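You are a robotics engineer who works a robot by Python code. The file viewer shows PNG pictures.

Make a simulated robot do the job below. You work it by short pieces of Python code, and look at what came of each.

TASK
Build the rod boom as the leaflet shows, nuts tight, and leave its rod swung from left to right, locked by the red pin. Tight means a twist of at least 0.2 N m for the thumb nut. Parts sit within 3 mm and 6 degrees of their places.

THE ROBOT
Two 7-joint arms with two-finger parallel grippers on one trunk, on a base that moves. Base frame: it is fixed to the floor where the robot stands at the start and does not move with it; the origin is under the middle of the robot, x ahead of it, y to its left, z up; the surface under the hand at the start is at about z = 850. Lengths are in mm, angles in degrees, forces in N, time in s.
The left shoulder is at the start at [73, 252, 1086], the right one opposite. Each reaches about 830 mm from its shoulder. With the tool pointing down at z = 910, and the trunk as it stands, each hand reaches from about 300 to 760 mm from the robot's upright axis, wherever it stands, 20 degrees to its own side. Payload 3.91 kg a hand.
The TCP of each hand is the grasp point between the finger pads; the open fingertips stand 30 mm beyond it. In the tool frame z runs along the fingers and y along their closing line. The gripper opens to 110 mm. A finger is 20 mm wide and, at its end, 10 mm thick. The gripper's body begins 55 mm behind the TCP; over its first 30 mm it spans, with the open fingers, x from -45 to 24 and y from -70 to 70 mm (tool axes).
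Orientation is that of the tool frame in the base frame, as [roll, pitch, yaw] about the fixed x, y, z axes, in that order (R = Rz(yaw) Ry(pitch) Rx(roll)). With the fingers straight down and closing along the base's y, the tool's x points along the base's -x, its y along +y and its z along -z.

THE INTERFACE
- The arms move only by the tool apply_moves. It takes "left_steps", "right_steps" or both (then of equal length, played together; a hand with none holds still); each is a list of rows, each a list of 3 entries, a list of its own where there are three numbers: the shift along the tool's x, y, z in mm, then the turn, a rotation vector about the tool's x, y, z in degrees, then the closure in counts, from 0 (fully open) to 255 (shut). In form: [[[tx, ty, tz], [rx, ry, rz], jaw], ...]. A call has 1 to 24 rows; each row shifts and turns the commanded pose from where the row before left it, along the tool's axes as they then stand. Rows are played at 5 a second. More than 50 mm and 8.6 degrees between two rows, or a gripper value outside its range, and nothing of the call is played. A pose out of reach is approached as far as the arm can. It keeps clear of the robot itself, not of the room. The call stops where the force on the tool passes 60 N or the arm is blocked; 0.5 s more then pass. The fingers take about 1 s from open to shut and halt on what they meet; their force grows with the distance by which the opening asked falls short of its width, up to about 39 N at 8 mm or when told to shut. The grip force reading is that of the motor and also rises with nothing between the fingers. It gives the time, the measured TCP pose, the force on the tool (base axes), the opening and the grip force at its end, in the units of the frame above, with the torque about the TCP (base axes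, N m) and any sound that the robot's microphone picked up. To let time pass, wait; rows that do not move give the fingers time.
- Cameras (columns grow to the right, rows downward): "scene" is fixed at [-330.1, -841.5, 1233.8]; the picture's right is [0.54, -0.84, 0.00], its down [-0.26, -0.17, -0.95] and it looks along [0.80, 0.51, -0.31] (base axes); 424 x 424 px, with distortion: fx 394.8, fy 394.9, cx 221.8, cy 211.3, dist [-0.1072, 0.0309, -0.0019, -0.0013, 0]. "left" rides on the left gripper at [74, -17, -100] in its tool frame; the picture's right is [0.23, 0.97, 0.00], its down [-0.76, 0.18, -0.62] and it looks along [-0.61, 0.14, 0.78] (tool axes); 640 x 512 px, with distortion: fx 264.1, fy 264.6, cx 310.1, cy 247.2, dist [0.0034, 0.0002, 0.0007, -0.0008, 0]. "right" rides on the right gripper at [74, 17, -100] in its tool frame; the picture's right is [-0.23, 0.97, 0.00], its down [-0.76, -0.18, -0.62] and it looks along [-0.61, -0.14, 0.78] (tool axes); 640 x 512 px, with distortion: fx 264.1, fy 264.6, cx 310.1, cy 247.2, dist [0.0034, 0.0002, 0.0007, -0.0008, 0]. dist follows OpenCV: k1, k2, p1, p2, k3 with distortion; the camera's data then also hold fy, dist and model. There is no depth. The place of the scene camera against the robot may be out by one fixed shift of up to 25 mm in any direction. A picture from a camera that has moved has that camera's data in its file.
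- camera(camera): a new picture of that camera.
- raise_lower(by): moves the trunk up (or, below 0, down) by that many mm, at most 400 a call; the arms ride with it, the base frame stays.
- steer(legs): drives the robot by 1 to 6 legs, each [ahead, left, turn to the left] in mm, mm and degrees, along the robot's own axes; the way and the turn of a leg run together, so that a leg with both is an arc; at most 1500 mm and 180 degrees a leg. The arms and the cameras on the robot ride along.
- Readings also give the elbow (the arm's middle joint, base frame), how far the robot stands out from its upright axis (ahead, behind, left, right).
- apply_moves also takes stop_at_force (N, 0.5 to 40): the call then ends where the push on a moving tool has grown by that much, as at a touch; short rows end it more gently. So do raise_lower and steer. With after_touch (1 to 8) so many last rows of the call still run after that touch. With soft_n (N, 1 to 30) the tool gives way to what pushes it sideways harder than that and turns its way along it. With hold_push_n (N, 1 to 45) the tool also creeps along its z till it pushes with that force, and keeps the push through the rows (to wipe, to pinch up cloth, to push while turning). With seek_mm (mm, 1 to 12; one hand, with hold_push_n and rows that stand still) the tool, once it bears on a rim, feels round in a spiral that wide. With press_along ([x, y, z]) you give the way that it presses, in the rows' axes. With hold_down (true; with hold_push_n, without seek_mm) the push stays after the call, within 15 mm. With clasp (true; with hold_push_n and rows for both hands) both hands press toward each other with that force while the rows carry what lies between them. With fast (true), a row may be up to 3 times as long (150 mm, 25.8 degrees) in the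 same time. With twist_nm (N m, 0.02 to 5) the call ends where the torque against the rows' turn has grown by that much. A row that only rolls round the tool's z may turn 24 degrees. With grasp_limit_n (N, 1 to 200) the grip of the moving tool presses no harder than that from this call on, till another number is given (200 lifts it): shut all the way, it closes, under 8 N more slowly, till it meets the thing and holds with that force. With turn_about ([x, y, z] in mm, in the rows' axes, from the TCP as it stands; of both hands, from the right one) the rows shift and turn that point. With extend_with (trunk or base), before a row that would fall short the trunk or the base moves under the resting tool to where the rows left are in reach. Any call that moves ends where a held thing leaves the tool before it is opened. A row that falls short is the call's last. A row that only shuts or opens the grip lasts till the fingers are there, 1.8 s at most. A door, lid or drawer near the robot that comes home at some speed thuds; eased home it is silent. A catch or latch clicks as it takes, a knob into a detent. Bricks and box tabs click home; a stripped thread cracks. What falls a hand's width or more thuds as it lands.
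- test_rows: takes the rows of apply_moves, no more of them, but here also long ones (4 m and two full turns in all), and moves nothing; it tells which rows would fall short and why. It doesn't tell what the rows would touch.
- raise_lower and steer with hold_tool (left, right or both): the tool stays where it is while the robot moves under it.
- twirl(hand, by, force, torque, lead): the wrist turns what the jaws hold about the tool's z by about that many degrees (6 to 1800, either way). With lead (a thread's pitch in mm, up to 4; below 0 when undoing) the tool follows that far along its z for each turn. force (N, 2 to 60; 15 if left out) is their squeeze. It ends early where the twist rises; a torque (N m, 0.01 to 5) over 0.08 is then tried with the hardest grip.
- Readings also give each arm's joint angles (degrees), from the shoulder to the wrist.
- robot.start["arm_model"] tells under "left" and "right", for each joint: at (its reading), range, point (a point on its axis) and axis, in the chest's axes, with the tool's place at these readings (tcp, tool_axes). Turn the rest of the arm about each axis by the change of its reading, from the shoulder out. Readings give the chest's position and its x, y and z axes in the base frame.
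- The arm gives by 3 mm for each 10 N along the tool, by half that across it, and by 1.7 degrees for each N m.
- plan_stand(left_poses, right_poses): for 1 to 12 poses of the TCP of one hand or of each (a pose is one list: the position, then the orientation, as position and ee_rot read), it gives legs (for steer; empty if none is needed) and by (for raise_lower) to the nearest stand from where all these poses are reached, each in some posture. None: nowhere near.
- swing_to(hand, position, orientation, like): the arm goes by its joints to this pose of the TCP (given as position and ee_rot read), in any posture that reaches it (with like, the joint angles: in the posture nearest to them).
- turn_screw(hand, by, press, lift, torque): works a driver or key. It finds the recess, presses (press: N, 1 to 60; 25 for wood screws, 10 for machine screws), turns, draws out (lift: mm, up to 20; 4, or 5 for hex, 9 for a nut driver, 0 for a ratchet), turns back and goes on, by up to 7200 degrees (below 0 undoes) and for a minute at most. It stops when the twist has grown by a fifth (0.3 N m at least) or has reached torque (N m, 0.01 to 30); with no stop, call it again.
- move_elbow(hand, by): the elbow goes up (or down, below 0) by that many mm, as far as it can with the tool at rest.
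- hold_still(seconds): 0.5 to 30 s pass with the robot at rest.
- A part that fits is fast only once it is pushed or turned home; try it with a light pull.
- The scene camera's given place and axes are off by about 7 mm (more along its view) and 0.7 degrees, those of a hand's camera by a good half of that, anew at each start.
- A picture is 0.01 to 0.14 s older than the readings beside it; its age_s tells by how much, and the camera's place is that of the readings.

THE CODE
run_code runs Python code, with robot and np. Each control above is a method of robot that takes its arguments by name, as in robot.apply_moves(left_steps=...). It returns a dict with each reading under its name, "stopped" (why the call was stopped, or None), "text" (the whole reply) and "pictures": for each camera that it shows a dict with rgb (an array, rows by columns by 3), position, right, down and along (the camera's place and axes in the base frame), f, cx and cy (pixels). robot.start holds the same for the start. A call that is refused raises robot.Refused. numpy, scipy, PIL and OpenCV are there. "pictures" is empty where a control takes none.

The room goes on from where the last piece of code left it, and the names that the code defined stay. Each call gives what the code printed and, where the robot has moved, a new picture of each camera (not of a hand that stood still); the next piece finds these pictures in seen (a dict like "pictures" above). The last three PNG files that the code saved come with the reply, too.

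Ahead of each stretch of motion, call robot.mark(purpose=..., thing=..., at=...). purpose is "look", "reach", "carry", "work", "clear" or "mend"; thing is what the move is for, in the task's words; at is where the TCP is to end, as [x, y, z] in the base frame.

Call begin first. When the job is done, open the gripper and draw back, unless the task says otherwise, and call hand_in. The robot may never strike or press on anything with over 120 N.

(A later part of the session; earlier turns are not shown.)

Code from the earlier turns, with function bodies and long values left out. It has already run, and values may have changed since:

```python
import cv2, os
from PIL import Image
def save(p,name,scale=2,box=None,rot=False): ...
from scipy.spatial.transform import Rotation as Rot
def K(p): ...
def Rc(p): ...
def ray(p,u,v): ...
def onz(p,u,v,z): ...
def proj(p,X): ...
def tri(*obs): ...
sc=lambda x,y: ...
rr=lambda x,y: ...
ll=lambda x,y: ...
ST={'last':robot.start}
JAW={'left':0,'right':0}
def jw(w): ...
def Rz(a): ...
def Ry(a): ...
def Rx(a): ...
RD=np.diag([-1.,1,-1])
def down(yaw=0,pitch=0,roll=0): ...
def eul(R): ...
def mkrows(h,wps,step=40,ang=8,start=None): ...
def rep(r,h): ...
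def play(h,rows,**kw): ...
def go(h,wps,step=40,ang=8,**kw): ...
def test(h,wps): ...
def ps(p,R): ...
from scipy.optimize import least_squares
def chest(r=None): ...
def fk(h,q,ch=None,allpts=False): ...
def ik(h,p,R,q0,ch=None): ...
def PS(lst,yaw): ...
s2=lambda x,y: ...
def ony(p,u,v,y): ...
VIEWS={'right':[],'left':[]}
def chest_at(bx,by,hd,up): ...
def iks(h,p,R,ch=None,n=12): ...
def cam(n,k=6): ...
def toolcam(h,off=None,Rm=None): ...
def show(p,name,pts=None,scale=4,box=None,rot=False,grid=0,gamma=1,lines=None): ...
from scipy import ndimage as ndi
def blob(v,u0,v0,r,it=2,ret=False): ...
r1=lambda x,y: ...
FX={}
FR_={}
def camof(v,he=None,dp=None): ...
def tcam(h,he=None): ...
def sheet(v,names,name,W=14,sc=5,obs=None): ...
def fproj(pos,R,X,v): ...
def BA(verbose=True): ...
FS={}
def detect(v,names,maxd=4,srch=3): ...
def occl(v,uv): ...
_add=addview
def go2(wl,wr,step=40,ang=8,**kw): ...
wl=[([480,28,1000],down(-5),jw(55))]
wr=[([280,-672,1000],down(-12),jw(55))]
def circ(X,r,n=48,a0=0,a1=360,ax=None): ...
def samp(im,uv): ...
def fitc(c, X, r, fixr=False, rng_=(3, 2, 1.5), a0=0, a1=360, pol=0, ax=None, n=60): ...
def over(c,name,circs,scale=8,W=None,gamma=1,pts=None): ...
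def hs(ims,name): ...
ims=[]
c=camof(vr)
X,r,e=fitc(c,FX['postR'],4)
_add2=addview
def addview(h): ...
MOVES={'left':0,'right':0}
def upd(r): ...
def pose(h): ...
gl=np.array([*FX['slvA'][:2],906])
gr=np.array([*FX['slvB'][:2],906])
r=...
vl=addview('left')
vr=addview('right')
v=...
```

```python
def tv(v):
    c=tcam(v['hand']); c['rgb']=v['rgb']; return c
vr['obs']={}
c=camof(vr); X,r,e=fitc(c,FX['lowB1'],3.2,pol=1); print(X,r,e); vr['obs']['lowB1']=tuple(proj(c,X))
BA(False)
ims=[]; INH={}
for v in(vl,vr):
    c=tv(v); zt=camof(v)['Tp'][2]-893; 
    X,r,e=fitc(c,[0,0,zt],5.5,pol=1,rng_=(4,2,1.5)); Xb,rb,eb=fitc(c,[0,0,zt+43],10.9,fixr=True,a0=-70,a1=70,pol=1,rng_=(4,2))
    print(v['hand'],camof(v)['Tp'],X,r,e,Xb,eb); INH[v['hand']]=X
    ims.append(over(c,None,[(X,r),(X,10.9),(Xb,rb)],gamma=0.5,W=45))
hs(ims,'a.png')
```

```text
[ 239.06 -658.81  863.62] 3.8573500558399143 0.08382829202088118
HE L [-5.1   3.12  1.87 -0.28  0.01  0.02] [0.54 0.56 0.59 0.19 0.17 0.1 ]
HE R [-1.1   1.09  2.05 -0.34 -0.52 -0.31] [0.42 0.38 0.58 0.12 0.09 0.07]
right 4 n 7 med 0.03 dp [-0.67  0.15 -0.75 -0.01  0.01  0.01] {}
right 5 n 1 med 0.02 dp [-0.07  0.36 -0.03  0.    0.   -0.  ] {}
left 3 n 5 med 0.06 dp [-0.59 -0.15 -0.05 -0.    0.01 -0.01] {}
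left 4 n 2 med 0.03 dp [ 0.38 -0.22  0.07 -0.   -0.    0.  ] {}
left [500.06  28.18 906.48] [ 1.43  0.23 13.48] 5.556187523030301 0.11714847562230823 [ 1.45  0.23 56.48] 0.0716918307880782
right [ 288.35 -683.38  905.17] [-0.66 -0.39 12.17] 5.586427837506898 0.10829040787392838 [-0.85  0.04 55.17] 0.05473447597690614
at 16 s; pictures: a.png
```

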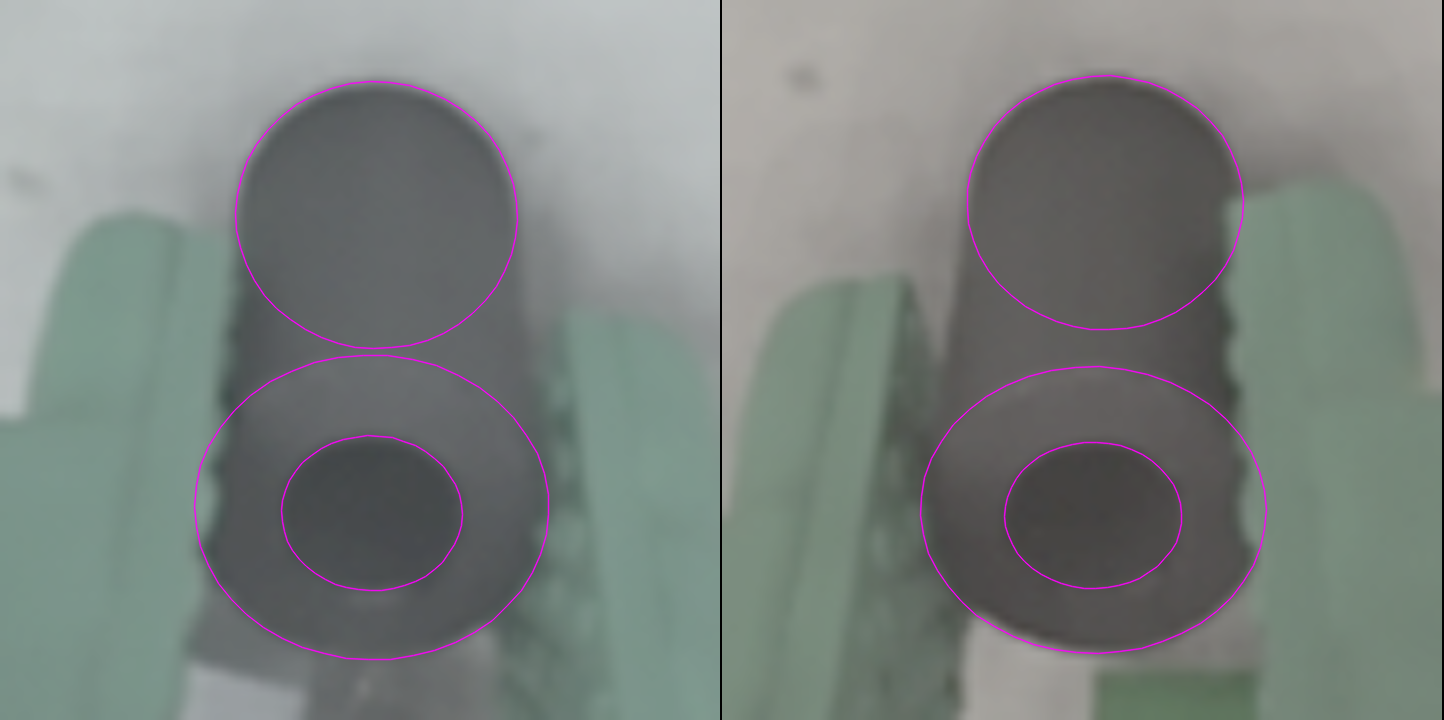

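```python
CMD={h:pose(h) for h in('left','right')}
def rowsum(p,R,rows):
    for t,rv,j in rows: p=p+R@np.array(t); R=R@Rot.from_rotvec(rv,degrees=True).as_matrix()
    return p,R
def meas(h):
    r=ST['last']; return np.array(r[h+'_position'],float),Rot.from_euler('xyz',r[h+'_ee_rot'],degrees=True).as_matrix()
def track(h,rows,r,special=False):
    pm,Rm=meas(h)
    if r['stopped'] or special or rows is None: CMD[h]=(pm,Rm); return
    p,R=rowsum(*CMD[h],rows)
    if np.linalg.norm(p-pm)>6: print('   ! off command by',pm-p); CMD[h]=(pm,Rm); return
    CMD[h]=(p+0.3*(pm-p),Rot.from_rotvec(0.3*Rot.from_matrix(Rm@R.T).as_rotvec()).as_matrix()@R)
def play(h,rows,quiet=False,**kw):
    for i in range(0,len(rows),24):
        rs=rows[i:i+24]; r=upd(robot.apply_moves(**{h+'_steps':rs},**kw)); JAW[h]=rs[-1][2]
        track(h,rs,r,any(k in kw for k in('hold_push_n','soft_n','turn_about')))
        if r['stopped']: break
    if not quiet: rep(r,h)
    return r
def go(h,wps,step=40,ang=8,fine=False,**kw): return play(h,mkrows(h,wps,step,ang,start=pose(h) if fine else CMD[h]),**kw)
def go2(wl,wr,step=40,ang=8,fine='',**kw):
    a=mkrows('left',wl,step,ang,start=pose('left') if 'l' in fine else CMD['left']); b=mkrows('right',wr,step,ang,start=pose('right') if 'r' in fine else CMD['right']); n=max(len(a),len(b))
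    a+=[[[0,0,0],[0,0,0],a[-1][2]]]*(n-len(a)); b+=[[[0,0,0],[0,0,0],b[-1][2]]]*(n-len(b))
    for i in range(0,n,24):
        r=upd(robot.apply_moves(left_steps=a[i:i+24],right_steps=b[i:i+24],**kw)); JAW['left']=a[i:i+24][-1][2]; JAW['right']=b[i:i+24][-1][2]
        track('left',a[i:i+24],r); track('right',b[i:i+24],r)
        if r['stopped']: break
    rep(r,'left'); rep(r,'right'); return r
def rep(r,h):
    R=Rot.from_euler('xyz',r[h+'_ee_rot'],degrees=True).as_matrix(); M=R@RD.T
    print(h,'t',r['time_s'],'pos',r[h+'_position'],'rpy*',eul(M),'F',r[h+'_ft_force'],'M',r[h+'_moment'],'w',r[h+'_grip_width'],'g',r[h+'_grasp_force'],'stop',r['stopped'],'q',[round(x) for x in r[h+'_joint angles']])
    oth='left' if h=='right' else 'right'
    for l in r['text'].split('\n'):
        k=l.split(':')[0]
        if not(k.startswith('left_') or k.startswith('right_') or k.startswith(oth+' joints') or k in('time_s','trunk travel left (down, up)','robot x, y, heading','stands out','chest position','chest axes')): print('   >',l)
GONE={'slvA','slvB'}; BAD={'discL','scrL','scrR','scrB'}
def live(): return [k for k in FX if k not in GONE and k not in BAD]
def at(X,R,inh): return np.array(X,float)-R@np.array(inh,float)
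Rr_=down(-12); inR=np.array([-0.85,0,55.2]); inL=np.array([1.45,0.2,56.5])
hv=at(FX['postR']+[0,0,10],Rr_,inR)
pl,pr=CMD['left'][0],CMD['right'][0]
wl=[(pl+[0,0,25],None,None,15),(pl+[-15,-25,75],None,None,30),([420,-150,1000],down(-12))]
wr=[(pr+[0,0,25],Rr_,None,15),(pr+[15,25,80],None,None,30),(hv+[-8,-12,14],None),(hv,None,None,10)]
test('left',wl);test('right',wr)
robot.mark(purpose='carry',thing='black sleeve',at=list(hv))
r=go2(wl,wr)
vl=addview('left'); vr=addview('right')
for v in(vl,vr): v['obs']=detect(v,live())
Image.fromarray(np.vstack([sheet(v,FX,None,W=20,sc=3) for v in (vl,vr)])).save('a.png')
```

```text
every row is in reach
every row is in reach
left t 18.6 pos [419.0, -148.7, 1000.5] rpy* [  0.1  -0.3 -11.9] F [0.7, -0.3, -0.5] M [-0.01, 0.0, 0.03] w 20.4 g 38.7 stop None q [121, 61, -102, 128, -88, 84, -114]
   > left joints allow a turn about the tool's z of: [50.0, -280.0]
right t 18.6 pos [378.0, -531.7, 984.0] rpy* [  0.1  -0.6 -12. ] F [0.2, 0.1, -0.3] M [0.0, 0.0, -0.01] w 20.9 g 39.0 stop None q [-60, 147, 76, 115, 93, -79, 80]
   > right joints allow a turn about the tool's z of: [90.0, -250.0]
at 19 s; pictures: scene, right, left, a.png
```

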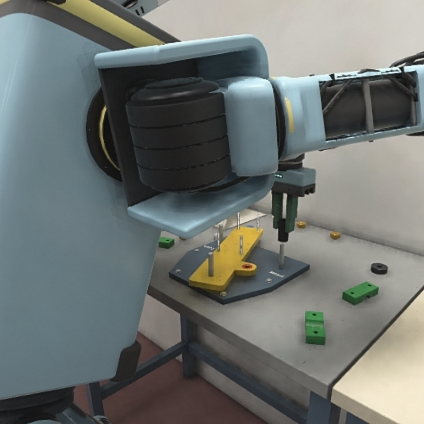

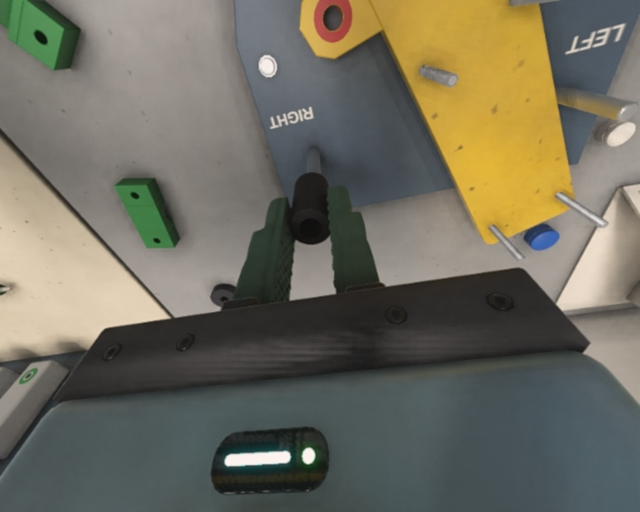

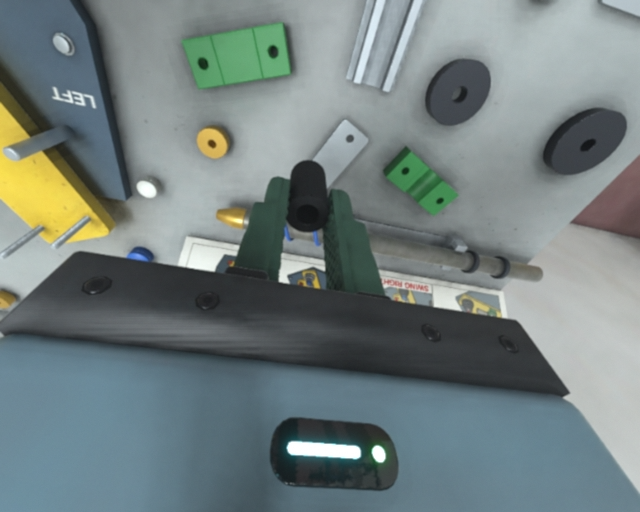

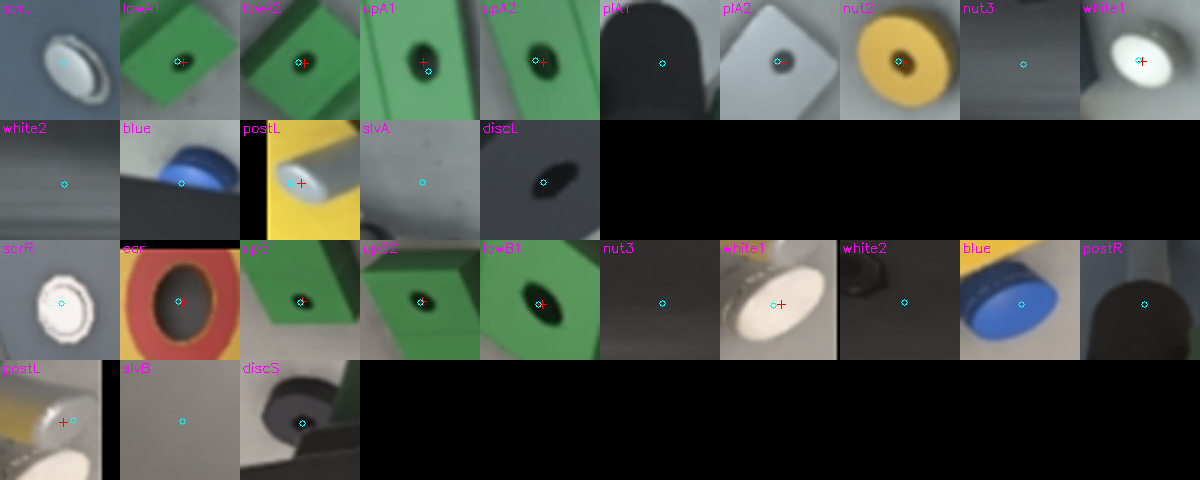

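```python
for k in FR_:
    if k[:2] in('lo','up','pl'): FR_[k]=3.8
FR_['postR']=FR_['postL']=FR_['postW']=4.7; FR_['ear']=5.8
def refine(v,keys=None):
    c=camof(v)
    for k in list(keys or v['obs']):
        dist=(FX[k]-c['position'])@c['along']; rp=FR_[k]*v['f']/dist
        if rp<3.5: continue
        o=v['obs'].get(k); X0=onz(c,*o[:2],FX[k][2]) if o is not None else FX[k]
        X,r,e=fitc(c,X0,FR_[k],pol=1 if k[:2] in('lo','up','pl','ea','nu','di') else 0,rng_=(2.5,1.5))
        if e<0.25 and abs(r/FR_[k]-1)<0.25: v['obs'][k]=tuple(proj(c,X))
        else: print('  weak',k,r,e); v['obs'].pop(k,None)
vr['obs'].pop('postL')
for v in(vl,vr,VIEWS['right'][4],VIEWS['left'][3],VIEWS['left'][4]): refine(v)
BA(False)
c=camof(vr); print('post in tool',c['TR'].T@(FX['postR']-c['Tp']),FS['postR'])
Xb,rb,eb=fitc(tv(vr),inR,10.9,fixr=True,a0=-70,a1=70,pol=1,rng_=(3,2)); print(Xb)
P=FX['postR']
a=over(c,None,[(P,5),([P[0],P[1],860],5),([P[0],P[1],885],5)],gamma=0.6,W=40)
c=camof(vl); P=FX['postL']; print(P,FS['postL'])
b=over(c,None,[(P,5),([P[0],P[1],860],5)],gamma=0.8,W=45)
hs([a,b],'a.png')
```

```text
HE L [-5.11  3.18  1.85 -0.27 -0.02  0.03] [0.52 0.49 0.55 0.18 0.14 0.09]
HE R [-1.08  1.03  2.08 -0.35 -0.49 -0.3 ] [0.41 0.36 0.55 0.12 0.08 0.07]
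right 5 n 1 med 0.04 dp [ 0.03  0.54 -0.03  0.   -0.   -0.  ] {}
right 6 n 5 med 0.05 dp [-0.26 -0.35  0.01 -0.    0.    0.02] {}
left 4 n 2 med 0.06 dp [ 0.3  -0.26  0.25 -0.   -0.   -0.  ] {}
left 5 n 8 med 0.08 dp [-0.02 -1.11 -0.36 -0.02 -0.   -0.03] {}
post in tool [-1.04  1.09 67.41] [0.69 0.54 0.94]
[-0.84  0.07 55.2 ]
[ 418.07 -353.38  916.22] [0.68 0.89 1.31]
at 19 s; pictures: a.png
```

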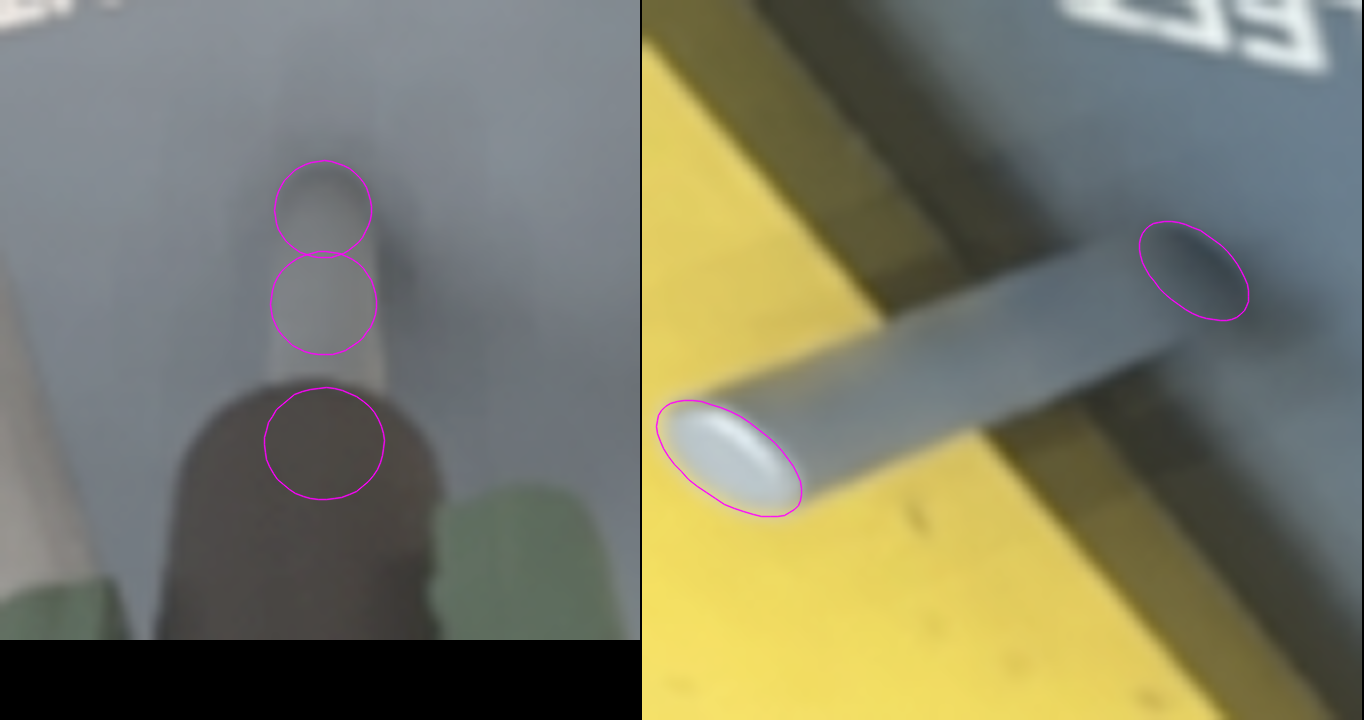

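```python
P=FX['postR']+Rr_@[0,0.2,0]
robot.mark(purpose='carry',thing='black sleeve',at=[*P[:2],916])
r=go('right',[(at(P+[0,0,4],Rr_,inR),Rr_,None,5),(at([P[0],P[1],858],Rr_,inR),None,None,5)],fine=True,stop_at_force=7)
```

```text
! off command by [-0.72 -0.87 34.29]
right t 20.5 pos [378.7, -530.8, 946.6] rpy* [  0.3   0.2 -11.5] F [1.0, 1.5, 1.5] M [0.04, -0.04, 0.03] w 20.9 g 38.9 stop None q [-66, 147, 76, 113, 88, -78, 79]
   > right hand out of reach, approached as far as the arm can: row 9 (row 9: joint 1, 2 at its end (1 is at the shoulder); short by 6.0 mm and 0.0 degrees)
   > right joints allow a turn about the tool's z of: [90.0, -250.0]
at 21 s; pictures: scene, right
```

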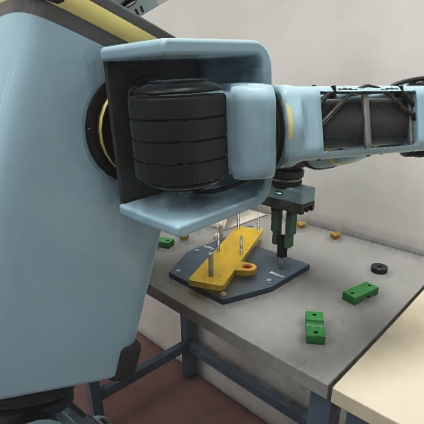

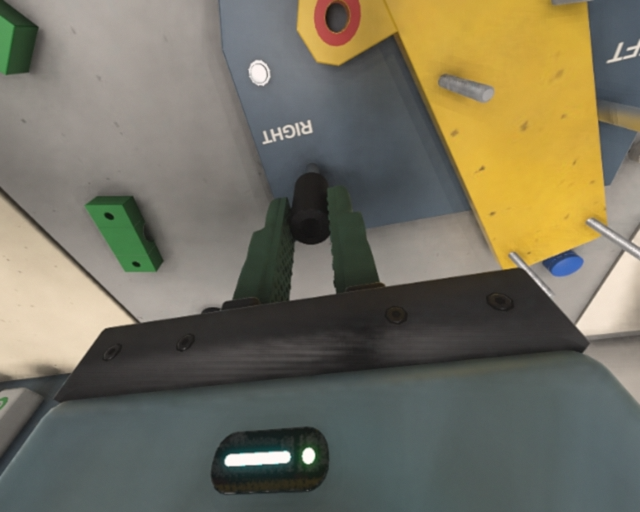

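```python
vr=addview('right'); vr['obs']=detect(vr,['ear','upB1','upB2']); refine(vr)
def trunk(by,**kw):
    r=upd(robot.raise_lower(by=by,**kw))
    for h in CMD: CMD[h]=meas(h); rep(r,h)
    print(r['chest position'],r['trunk travel left (down, up)']); return r
r=trunk(-33,stop_at_force=7)
```

```text
left t 23.2 pos [418.9, -149.3, 969.7] rpy* [  0.2   0.  -12.4] F [0.0, -0.7, -0.5] M [-0.01, -0.01, 0.01] w 20.4 g 39.2 stop the force on the tool changed by as much as was asked; the commanded pose is now the measured one q [95, 61, -67, 130, -94, 100, -113]
   > stopped: the force on the tool changed by as much as was asked; the commanded pose is now the measured one
right t 23.2 pos [378.0, -530.0, 917.6] rpy* [  0.3   0.1 -11.6] F [0.1, 0.3, 1.3] M [-0.01, -0.05, 0.0] w 20.9 g 39.3 stop the force on the tool changed by as much as was asked; the commanded pose is now the measured one q [-59, 147, 73, 116, 89, -76, 81]
   > stopped: the force on the tool changed by as much as was asked; the commanded pose is now the measured one
[28.1, -334.9, 1166.5] [-421.0, 94.0]
at 23 s; pictures: scene, right, left
```

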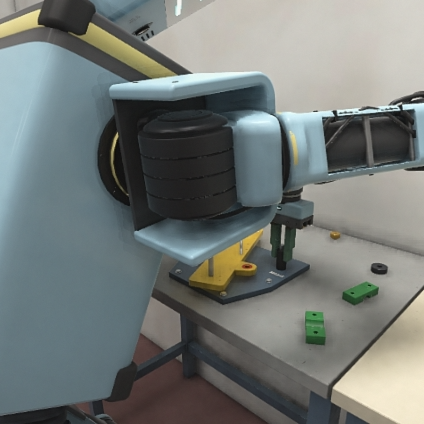

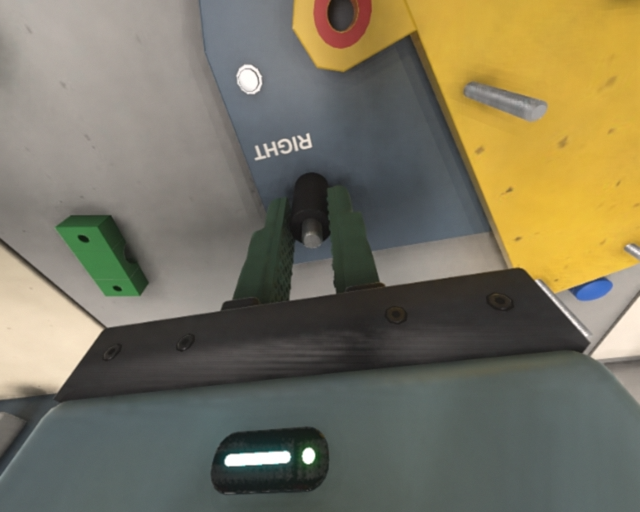

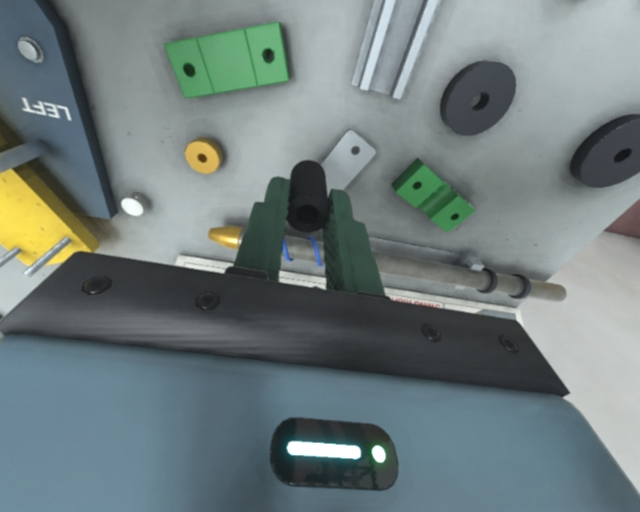

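```python
vr=addview('right'); vl=addview('left')
vr['obs']=detect(vr,['ear','upB1','upB2']); refine(vr); refine(vr,['postR'])
vl['obs']=detect(vl,[k for k in live() if k not in('plA1','blue')]); refine(vl)
BA(False)
a=show(vr,None,None,8,(280,200,345,265),gamma=0.7); b=show(vr,None,None,6,(455,65,555,150)); 
hs([a,b],'a.png')
a=show(vl,None,None,10,(110,180,160,230),rot=True); b=show(VIEWS['right'][6],None,None,10,(590,105,640,155),rot=True); c_=show(VIEWS['right'][6],None,None,10,(517,210,567,260),rot=True)
hs([a,b,c_],'b.png')
print(FX['white1'],FX['postR'],FX['ear'])
```

```text
HE L [-5.35  3.21  1.77 -0.18 -0.02  0.07] [0.5  0.47 0.55 0.17 0.14 0.09]
HE R [-1.23  0.97  1.9  -0.26 -0.48 -0.31] [0.39 0.35 0.54 0.11 0.08 0.07]
right 7 n 2 med 0.08 dp [ 1.25  0.16  0.24 -0.   -0.02  0.03] {}
right 8 n 3 med 0.11 dp [ 0.15 -0.32 -0.15 -0.02 -0.01  0.03] {}
left 5 n 8 med 0.06 dp [-0.41 -0.99 -0.24 -0.03  0.   -0.02] {}
left 6 n 7 med 0.08 dp [ 1.37 -0.7  -0.23  0.02 -0.02 -0.01] {}
[ 470.29 -306.63  861.48] [ 379.87 -530.68  915.31] [ 309.56 -485.86  881.63]
at 23 s; pictures: a.png, b.png
```

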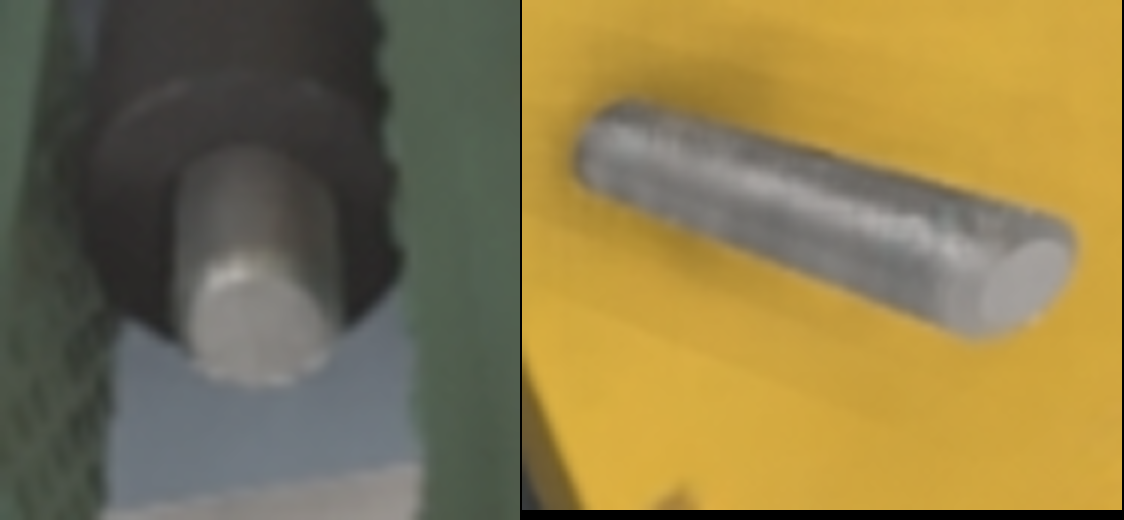

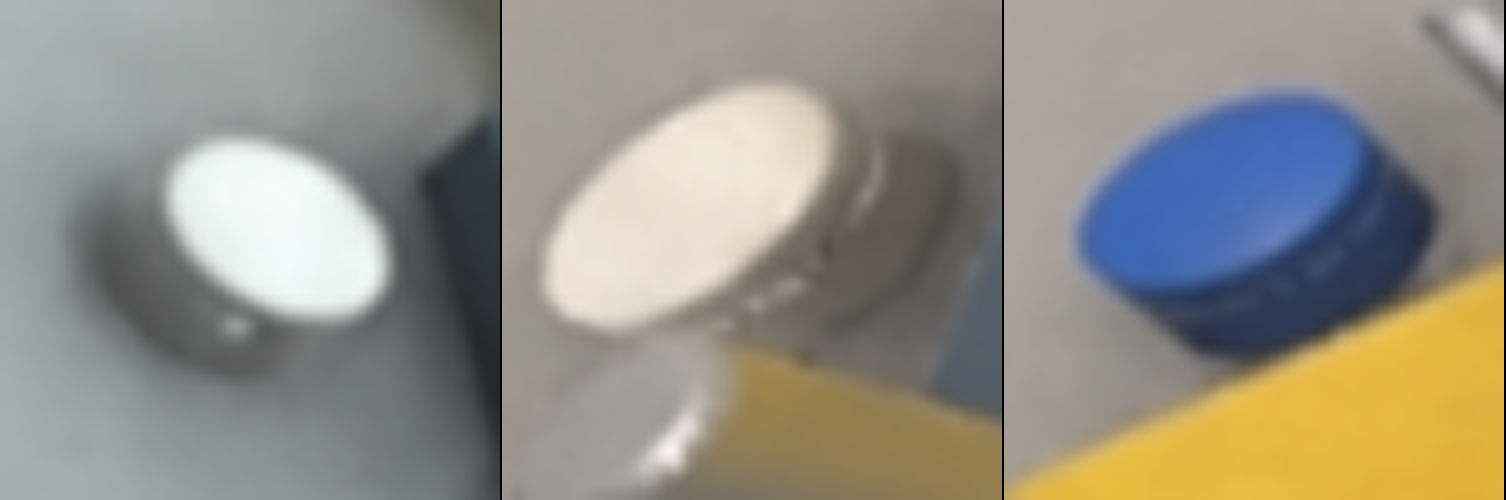

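```python
pr=CMD['right'][0]
robot.mark(purpose='clear',thing='black sleeve',at=list(pr+[-30,-40,85]))
r=go('right',[(None,None,jw(40)),(None,None,jw(40)),(pr+[0,0,40],None,jw(45),20),(pr+[-35,-50,90],None,jw(70),30)])
cB=(FX['lowB1']+FX['lowB2'])/2; d=FX['lowB1']-FX['lowB2']; hd=np.degrees(np.arctan2(d[1],d[0])); print(cB,hd,np.linalg.norm(d))
for P,yaw in(([*cB[:2],960],hd-90),([*cB[:2],885],hd-90),([235,-690,980],hd-90),([349,-417,990],13),([349,-417,915],13)):
    for q0 in([100,70,-95,135,80,-80,140],):
        q,e=ik('right',np.array(P,float),down(yaw),np.array(q0,float)); print(P,q,e)
```

```text
right t 25.4 pos [345.1, -581.9, 1006.4] rpy* [  0.4  -0.3 -11.3] F [0.2, -0.1, -0.9] M [0.03, 0.0, 0.05] w 69.5 g 0.1 stop None q [-49, 135, 78, 124, 99, -83, 77]
   > right joints allow a turn about the tool's z of: [100.0, -250.0]
[ 214.58 -667.94  863.27] 22.464685084502513 51.95082589275736
[np.float64(214.5769641961861), np.float64(-667.9366674749269), 960] [  67.36   67.86  -40.88  143.     87.02 -106.09  123.53] 17.76300900751918
[np.float64(214.5769641961861), np.float64(-667.9366674749269), 885] [ 87.02  74.07 -81.86 143.    72.25 -85.27 124.67] 7.1123076867162105
[235, -690, 980] [112.12  77.43 -85.43 142.5   91.53 -91.8  120.63] 0.0011114535433066092
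[349, -417, 990] [114.82  17.21 -87.   115.26  91.64 -92.65  73.12] 0.00340561233830336
[349, -417, 915] [109.23  17.11 -94.89 114.45  82.78 -86.23  72.82] 0.0033540872761005417
at 25 s; pictures: scene, right
```

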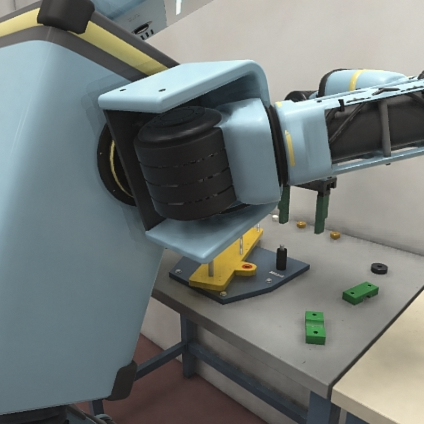

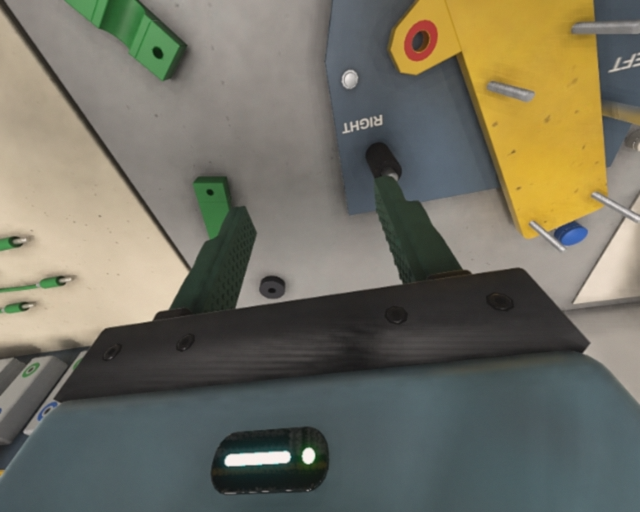

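```python
vr=addview('right'); vr['obs']=detect(vr,['ear','upB2','lowB1','discS']); refine(vr)
def swing(h,p,R,like):
    r=upd(robot.swing_to(hand=h,position=[float(x) for x in p],orientation=[float(x) for x in eul(R)],like=[float(x) for x in like])); CMD[h]=(np.array(p,float),R); rep(r,h); return r
P=np.array([255,-720,1020.]); q,e=ik('right',P,down(-55),np.array([112,75,-88,138,90,-90,115.])); print(q,e)
robot.mark(purpose='reach',thing='lower clamp half',at=list(P))
r=swing('right',P,down(-55),q)
Rl_=down(-12); hv=at(FX['postL']+[0,0,10],Rl_,inL)
wl=[(hv+[0,25,16],Rl_),(hv,None,None,12)]; test('left',wl+[(hv-[0,0,66],None)])
robot.mark(purpose='carry',thing='black sleeve',at=list(hv))
r=go('left',[(CMD['left'][0]+[0,-50,25],None)]+wl)
vl=addview('left'); vr=addview('right')
for v in(vl,vr): v['obs']=detect(v,[k for k in live() if k[:4]!='post']); refine(v)
Image.fromarray(np.vstack([sheet(v,FX,None,W=20,sc=3) for v in (vl,vr)])).save('a.png')
```

```text
[117.77  78.24 -83.06 135.57  97.79 -96.63 100.84] 0.000753021063638063
right t 32.3 pos [255.8, -719.9, 1020.4] rpy* [ -0.1   0.  -55.1] F [0.4, 0.2, -0.5] M [0.02, 0.02, -0.01] w 69.5 g 0.1 stop None q [122, 78, -86, 136, 99, -96, 101]
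every row is in reach
left t 34.4 pos [416.6, -354.7, 983.4] rpy* [ -0.1  -0.3 -11.8] F [0.0, -0.1, -1.1] M [-0.03, 0.0, -0.01] w 20.4 g 39.3 stop None q [107, 24, -79, 111, -94, 100, -94]
   > left joints allow a turn about the tool's z of: [70.0, -260.0]
at 34 s; pictures: scene, right, left, a.png
```

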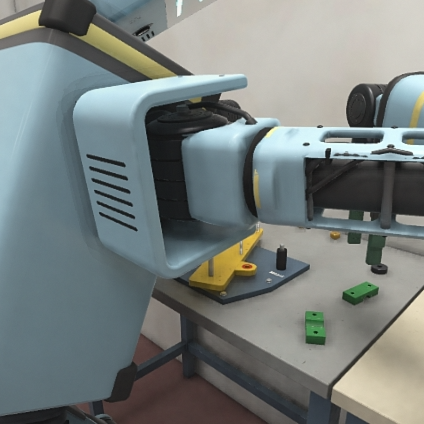

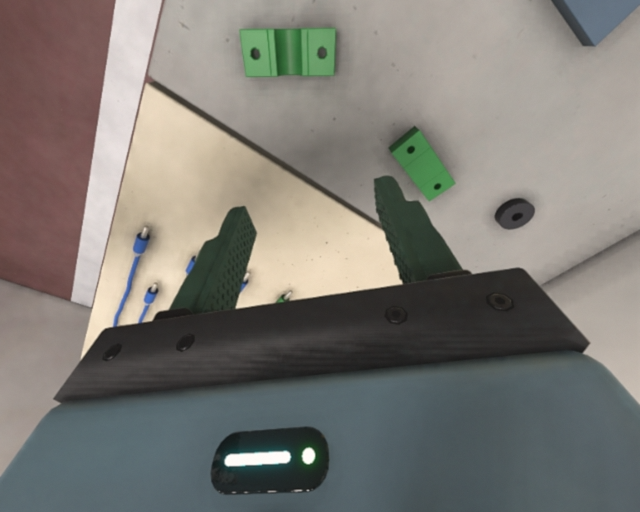

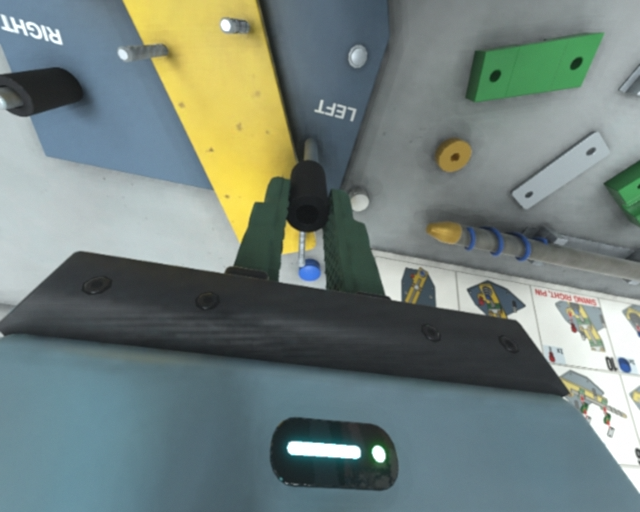

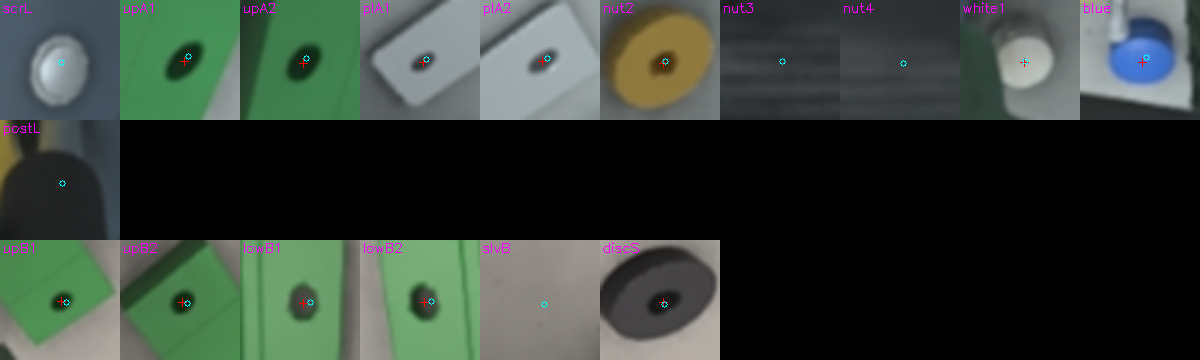

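```python
refine(vr,['lowB1'])
VR=VIEWS['right'];VL=VIEWS['left']
C=camof
FX['sRR']=tri((C(vl),124.5,53),(C(VR[8]),538,110),(C(VR[6]),452,80))[0]
FX['sRL']=tri((C(vl),226.5,25),(C(VR[1]),*r1(945,392)),(C(VR[2]),640-747/2.5-.5,300-160/2.5-.5))[0]
FX['sFL']=tri((C(vl),303,263),(C(VR[6]),603,223),(C(VL[2]),640-1215/2.5-.5,300-397/2.5-.5))[0]
FX['sFR']=tri((C(VR[6]),521,257),(C(VL[2]),640-1324/2.5-.5,300-370/2.5-.5),(C(VR[1]),*r1(898,182)))[0]
ST4=['sRL','sRR','sFL','sFR']
for k in ST4: FR_[k]=2.3; print(k,FX[k])
BA(False)
def studsheet(views,name,keys=ST4,W=12,sc=6):
    tiles=[]
    for v in views:
        c=camof(v)
        for k in keys:
            uv=proj(c,FX[k])
            if not(3<uv[0]<637 and 3<uv[1]<330) or occl(v,uv) or (FX[k]-c['position'])@c['along']<20: continue
            P=FX[k]; t=over(c,None,[(P,2.2),(P-[0,0,1],3)],sc,W); cv2.putText(t,'%s %s%d'%(k,v['hand'][0],[id(x) for x in VIEWS[v['hand']]].index(id(v))),(2,12),0,0.45,(255,0,0),1); tiles.append(t)
    while len(tiles)%10: tiles.append(np.zeros_like(tiles[0]))
    Image.fromarray(np.vstack([np.hstack(tiles[i:i+10]) for i in range(0,len(tiles),10)])).save(name)
studsheet(VL[2:]+VR[4:],'b.png')
c=camof(vl); P=FX['postL']; print('post in tool',c['TR'].T@(P-c['Tp']),FS['postL'])
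Xb,rb,eb=fitc(tv(vl),inL,10.9,fixr=True,a0=-70,a1=70,pol=1,rng_=(3,2)); print(Xb)
over(c,'a.png',[(P,5),([P[0],P[1],862],5),([P[0],P[1],885],5)],gamma=0.6,W=40);
```

```text
sRL [ 345.35 -393.73  923.22]
sRR [ 356.37 -443.83  925.51]
sFL [ 490.71 -358.87  925.29]
sFR [ 502.74 -410.39  925.78]
HE L [-5.41  3.06  1.72 -0.15  0.04  0.09] [0.49 0.42 0.55 0.16 0.12 0.08]
HE R [-1.18  1.01  1.77 -0.24 -0.49 -0.29] [0.39 0.33 0.52 0.1  0.07 0.06]
right 9 n 4 med 0.06 dp [-0.23 -1.22  0.22 -0.03  0.    0.  ] {}
right 10 n 5 med 0.09 dp [ 1.17  0.63 -0.03  0.01 -0.03 -0.04] {}
left 6 n 7 med 0.12 dp [ 1.41 -0.69 -0.24  0.02 -0.02 -0.01] {}
left 7 n 7 med 0.08 dp [-0.61  0.38 -0.09  0.01  0.01  0.04] {}
post in tool [ 0.52  2.56 68.36] [0.58 0.84 1.2 ]
[ 1.5   0.22 56.5 ]
at 34 s; pictures: b.png, a.png
```

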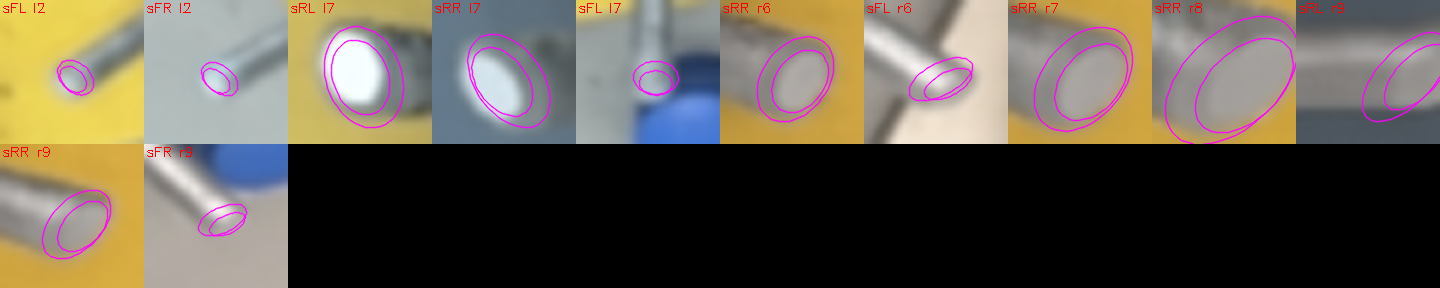

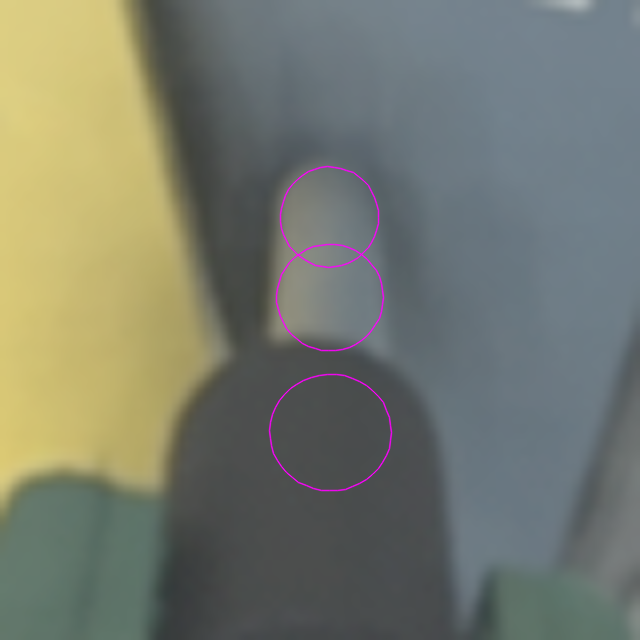

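```python
P=FX['postL']+Rl_@[0.2,-0.25,0]; inL=np.array([1.5,0.2,56.5])
robot.mark(purpose='carry',thing='black sleeve',at=[*P[:2],918])
r=go('left',[(at(P+[0,0,4],Rl_,inL),Rl_,None,5),(at([P[0],P[1],859],Rl_,inL),None,None,5)],fine=True,stop_at_force=7)
```

```text
left t 37.7 pos [418.9, -352.4, 918.0] rpy* [ -0.2   0.2 -12.2] F [-3.0, -0.7, 6.1] M [-0.01, 0.1, -0.01] w 20.4 g 38.8 stop None q [101, 25, -84, 110, -101, 94, -96]
   > left joints allow a turn about the tool's z of: [70.0, -270.0]
at 38 s; pictures: scene, left
```

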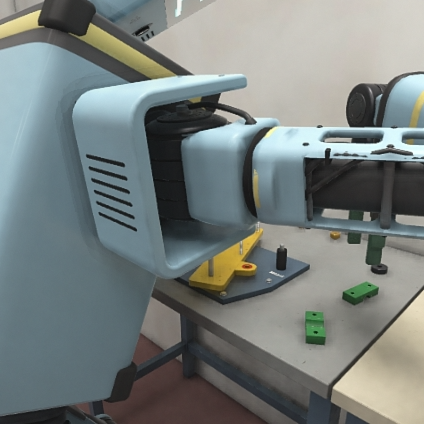

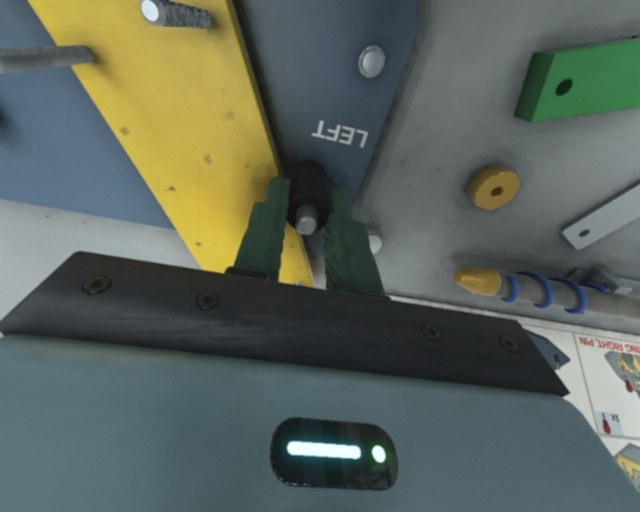

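```python
vl=addview('left'); vl['obs']=detect(vl,['upA2','nut2','plA1']); refine(vl); refine(vl,['postL'])
def addstud(v,k,sig=0.3,r0=2.15):
    c=camof(v); X,r,e=fitc(c,FX[k],r0,rng_=(2.5,1.5)); print(k,X,round(r,2),round(e,2))
    if e<0.25 and 1.6<r<2.6: v['obs'][k]=(*proj(c,X),sig)
FX['sRL'][2]=FX['sRR'][2]
addstud(VL[7],'sRL'); addstud(VL[7],'sRR'); addstud(vl,'sRL')
BA(False)
c=camof(VL[5]); print('plate edge',onz(c,125,198,862),onz(c,99,28,862),'cap',FX['white1'])
for v in (VL[5],VL[6],VR[6]):
    X,r,e=fitc(camof(v),FX['white1'],8.5); print(X,r,e)
pl=CMD['left'][0]; W=FX['white1']; Rw=down(78)
hv=np.array([W[0],W[1],965])
w=[(None,None,jw(36)),(None,None,jw(36)),(pl+[0,0,45],None,jw(38),20),(hv+[-10,-10,12],down(45)),(hv,Rw,jw(36))]
test('left',w[2:]+[(hv-[0,0,85],None)])
robot.mark(purpose='reach',thing='white cap',at=[W[0],W[1],882])
r=go('left',w)
vl=addview('left'); vl['obs']=detect(vl,[k for k in live() if k not in ST4]); refine(vl); sheet(vl,FX,'a.png',W=20,sc=3);
```

```text
sRL [ 344.85 -393.7   925.51] 2.09 0.07
sRR [ 356.72 -444.86  925.51] 2.09 0.06
sRL [ 345.12 -394.55  925.51] 2.04 0.06
HE L [-5.39  3.04  1.73 -0.16  0.04  0.09] [0.49 0.4  0.54 0.16 0.11 0.08]
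HE R [-1.17  1.01  1.78 -0.25 -0.49 -0.29] [0.39 0.33 0.52 0.1  0.07 0.06]
right 9 n 4 med 0.06 dp [-0.22 -1.23  0.23 -0.03  0.    0.  ] {}
right 10 n 5 med 0.09 dp [ 1.18  0.63 -0.02  0.01 -0.03 -0.04] {}
left 7 n 9 med 0.05 dp [-0.49  0.4  -0.12  0.01  0.03  0.05] {}
left 8 n 5 med 0.09 dp [-0.27  0.06  0.02 -0.   -0.01 -0.  ] {}
plate edge [ 480.17 -330.61  862.  ] [ 348.93 -293.65  862.  ] cap [ 470.29 -306.43  861.38]
[ 470.23 -306.44  861.38] 8.954882847559487 0.0470196403214457
[ 470.33 -306.61  861.38] 9.002371926280585 0.08020721409427808
[ 470.25 -306.42  861.38] 8.94578081782312 0.11760640387086138
every row is in reach
left t 42.6 pos [469.9, -306.7, 964.8] rpy* [-0.1  0.3 77.9] F [0.1, 0.2, -1.2] M [-0.03, 0.0, -0.01] w 35.5 g 0.2 stop None q [102, 32, -76, 107, -98, 100, -17]
   > left joints allow a turn about the tool's z of: [150.0, -190.0]
at 43 s; pictures: scene, left, a.png
```

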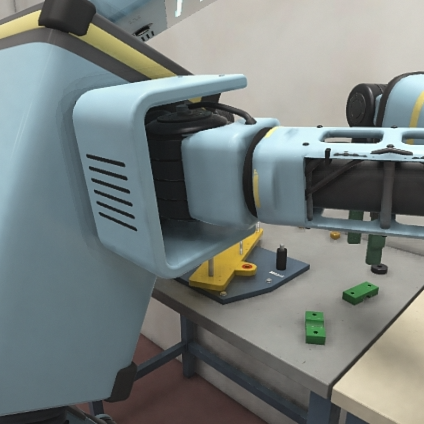

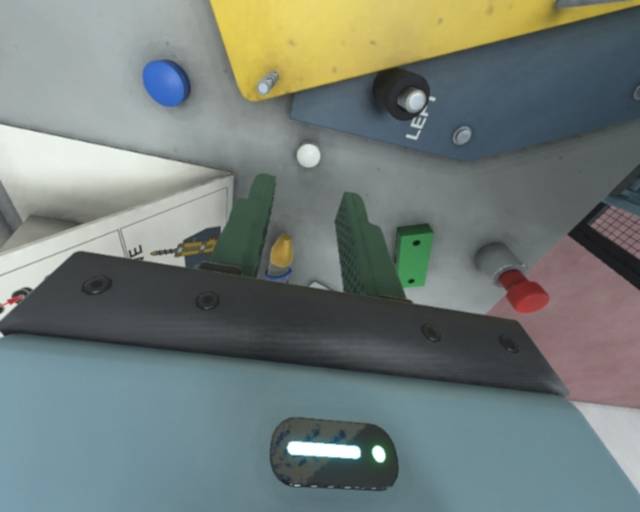

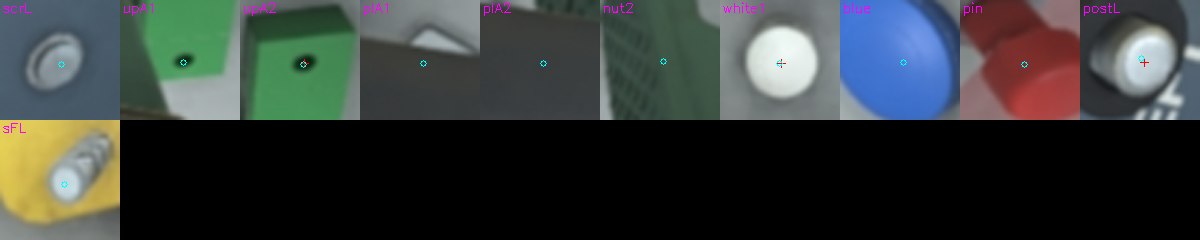

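```python
c=camof(vl); X,r,e=fitc(c,FX['blue'],13,rng_=(5,3,1.5)); print('blue',X,r,e); FR_['blue']=r; FR_['white1']=FR_['white2']=9
vl['obs']['blue']=tuple(proj(c,X)); addstud(vl,'sFL'); vl['obs'].pop('pin',None)
for v in (VR[6],VL[7]): refine(v,['blue'])
BA(False); print(FX['blue'],FX['sFL'],FX['white1'],pose('left')[0],CMD['left'][0])
W=FX['white1']; g=np.array([W[0],W[1],882.7])
r=go('left',[(g+[0,0,20],Rw,jw(32),30),(g,None,None,10),(None,None,jw(6))])
vl=addview('left'); GONE.add('white1')
c=tv(vl); zt=pose('left')[0][2]-861.4
X,r,e=fitc(c,[0,0,zt],9,rng_=(5,2,1.5)); print(X,r,e)
over(c,'a.png',[(X,r),(X+[0,0,11.4],r)],W=40,gamma=0.8);
```

```text
blue [ 562.36 -351.97  866.27] 12.428061768660491 0.11635538558075406
sFL [ 490.43 -358.91  925.29] 1.99 0.03
HE L [-5.02  3.07  1.69 -0.26  0.    0.09] [0.42 0.39 0.5  0.12 0.11 0.07]
HE R [-1.18  1.01  1.81 -0.25 -0.49 -0.28] [0.38 0.32 0.51 0.1  0.07 0.06]
right 9 n 4 med 0.06 dp [-0.23 -1.21  0.23 -0.03  0.    0.  ] {}
right 10 n 5 med 0.09 dp [ 1.18  0.66 -0.03  0.01 -0.03 -0.04] {}
left 8 n 5 med 0.10 dp [-0.2   0.18 -0.09 -0.01 -0.02  0.  ] {}
left 9 n 5 med 0.09 dp [ 0.39 -0.31  0.46  0.01  0.01 -0.01] {}
[ 565.21 -351.68  861.52] [ 490.86 -359.26  925.28] [ 470.23 -306.52  861.51] [ 470.85 -307.79  964.41] [ 470.18 -306.51  964.94]
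left t 44.5 pos [470.9, -305.2, 882.5] rpy* [-0.1  0.3 77.9] F [0.9, 0.3, 0.5] M [-0.01, 0.0, 0.04] w 17.1 g 39.1 stop None q [96, 32, -81, 105, -106, 92, -19]
   > left joints allow a turn about the tool's z of: [150.0, -200.0]
[-1.06  0.38 21.07] 9.118994460599154 0.09657402741033427
at 45 s; pictures: scene, left, a.png
```

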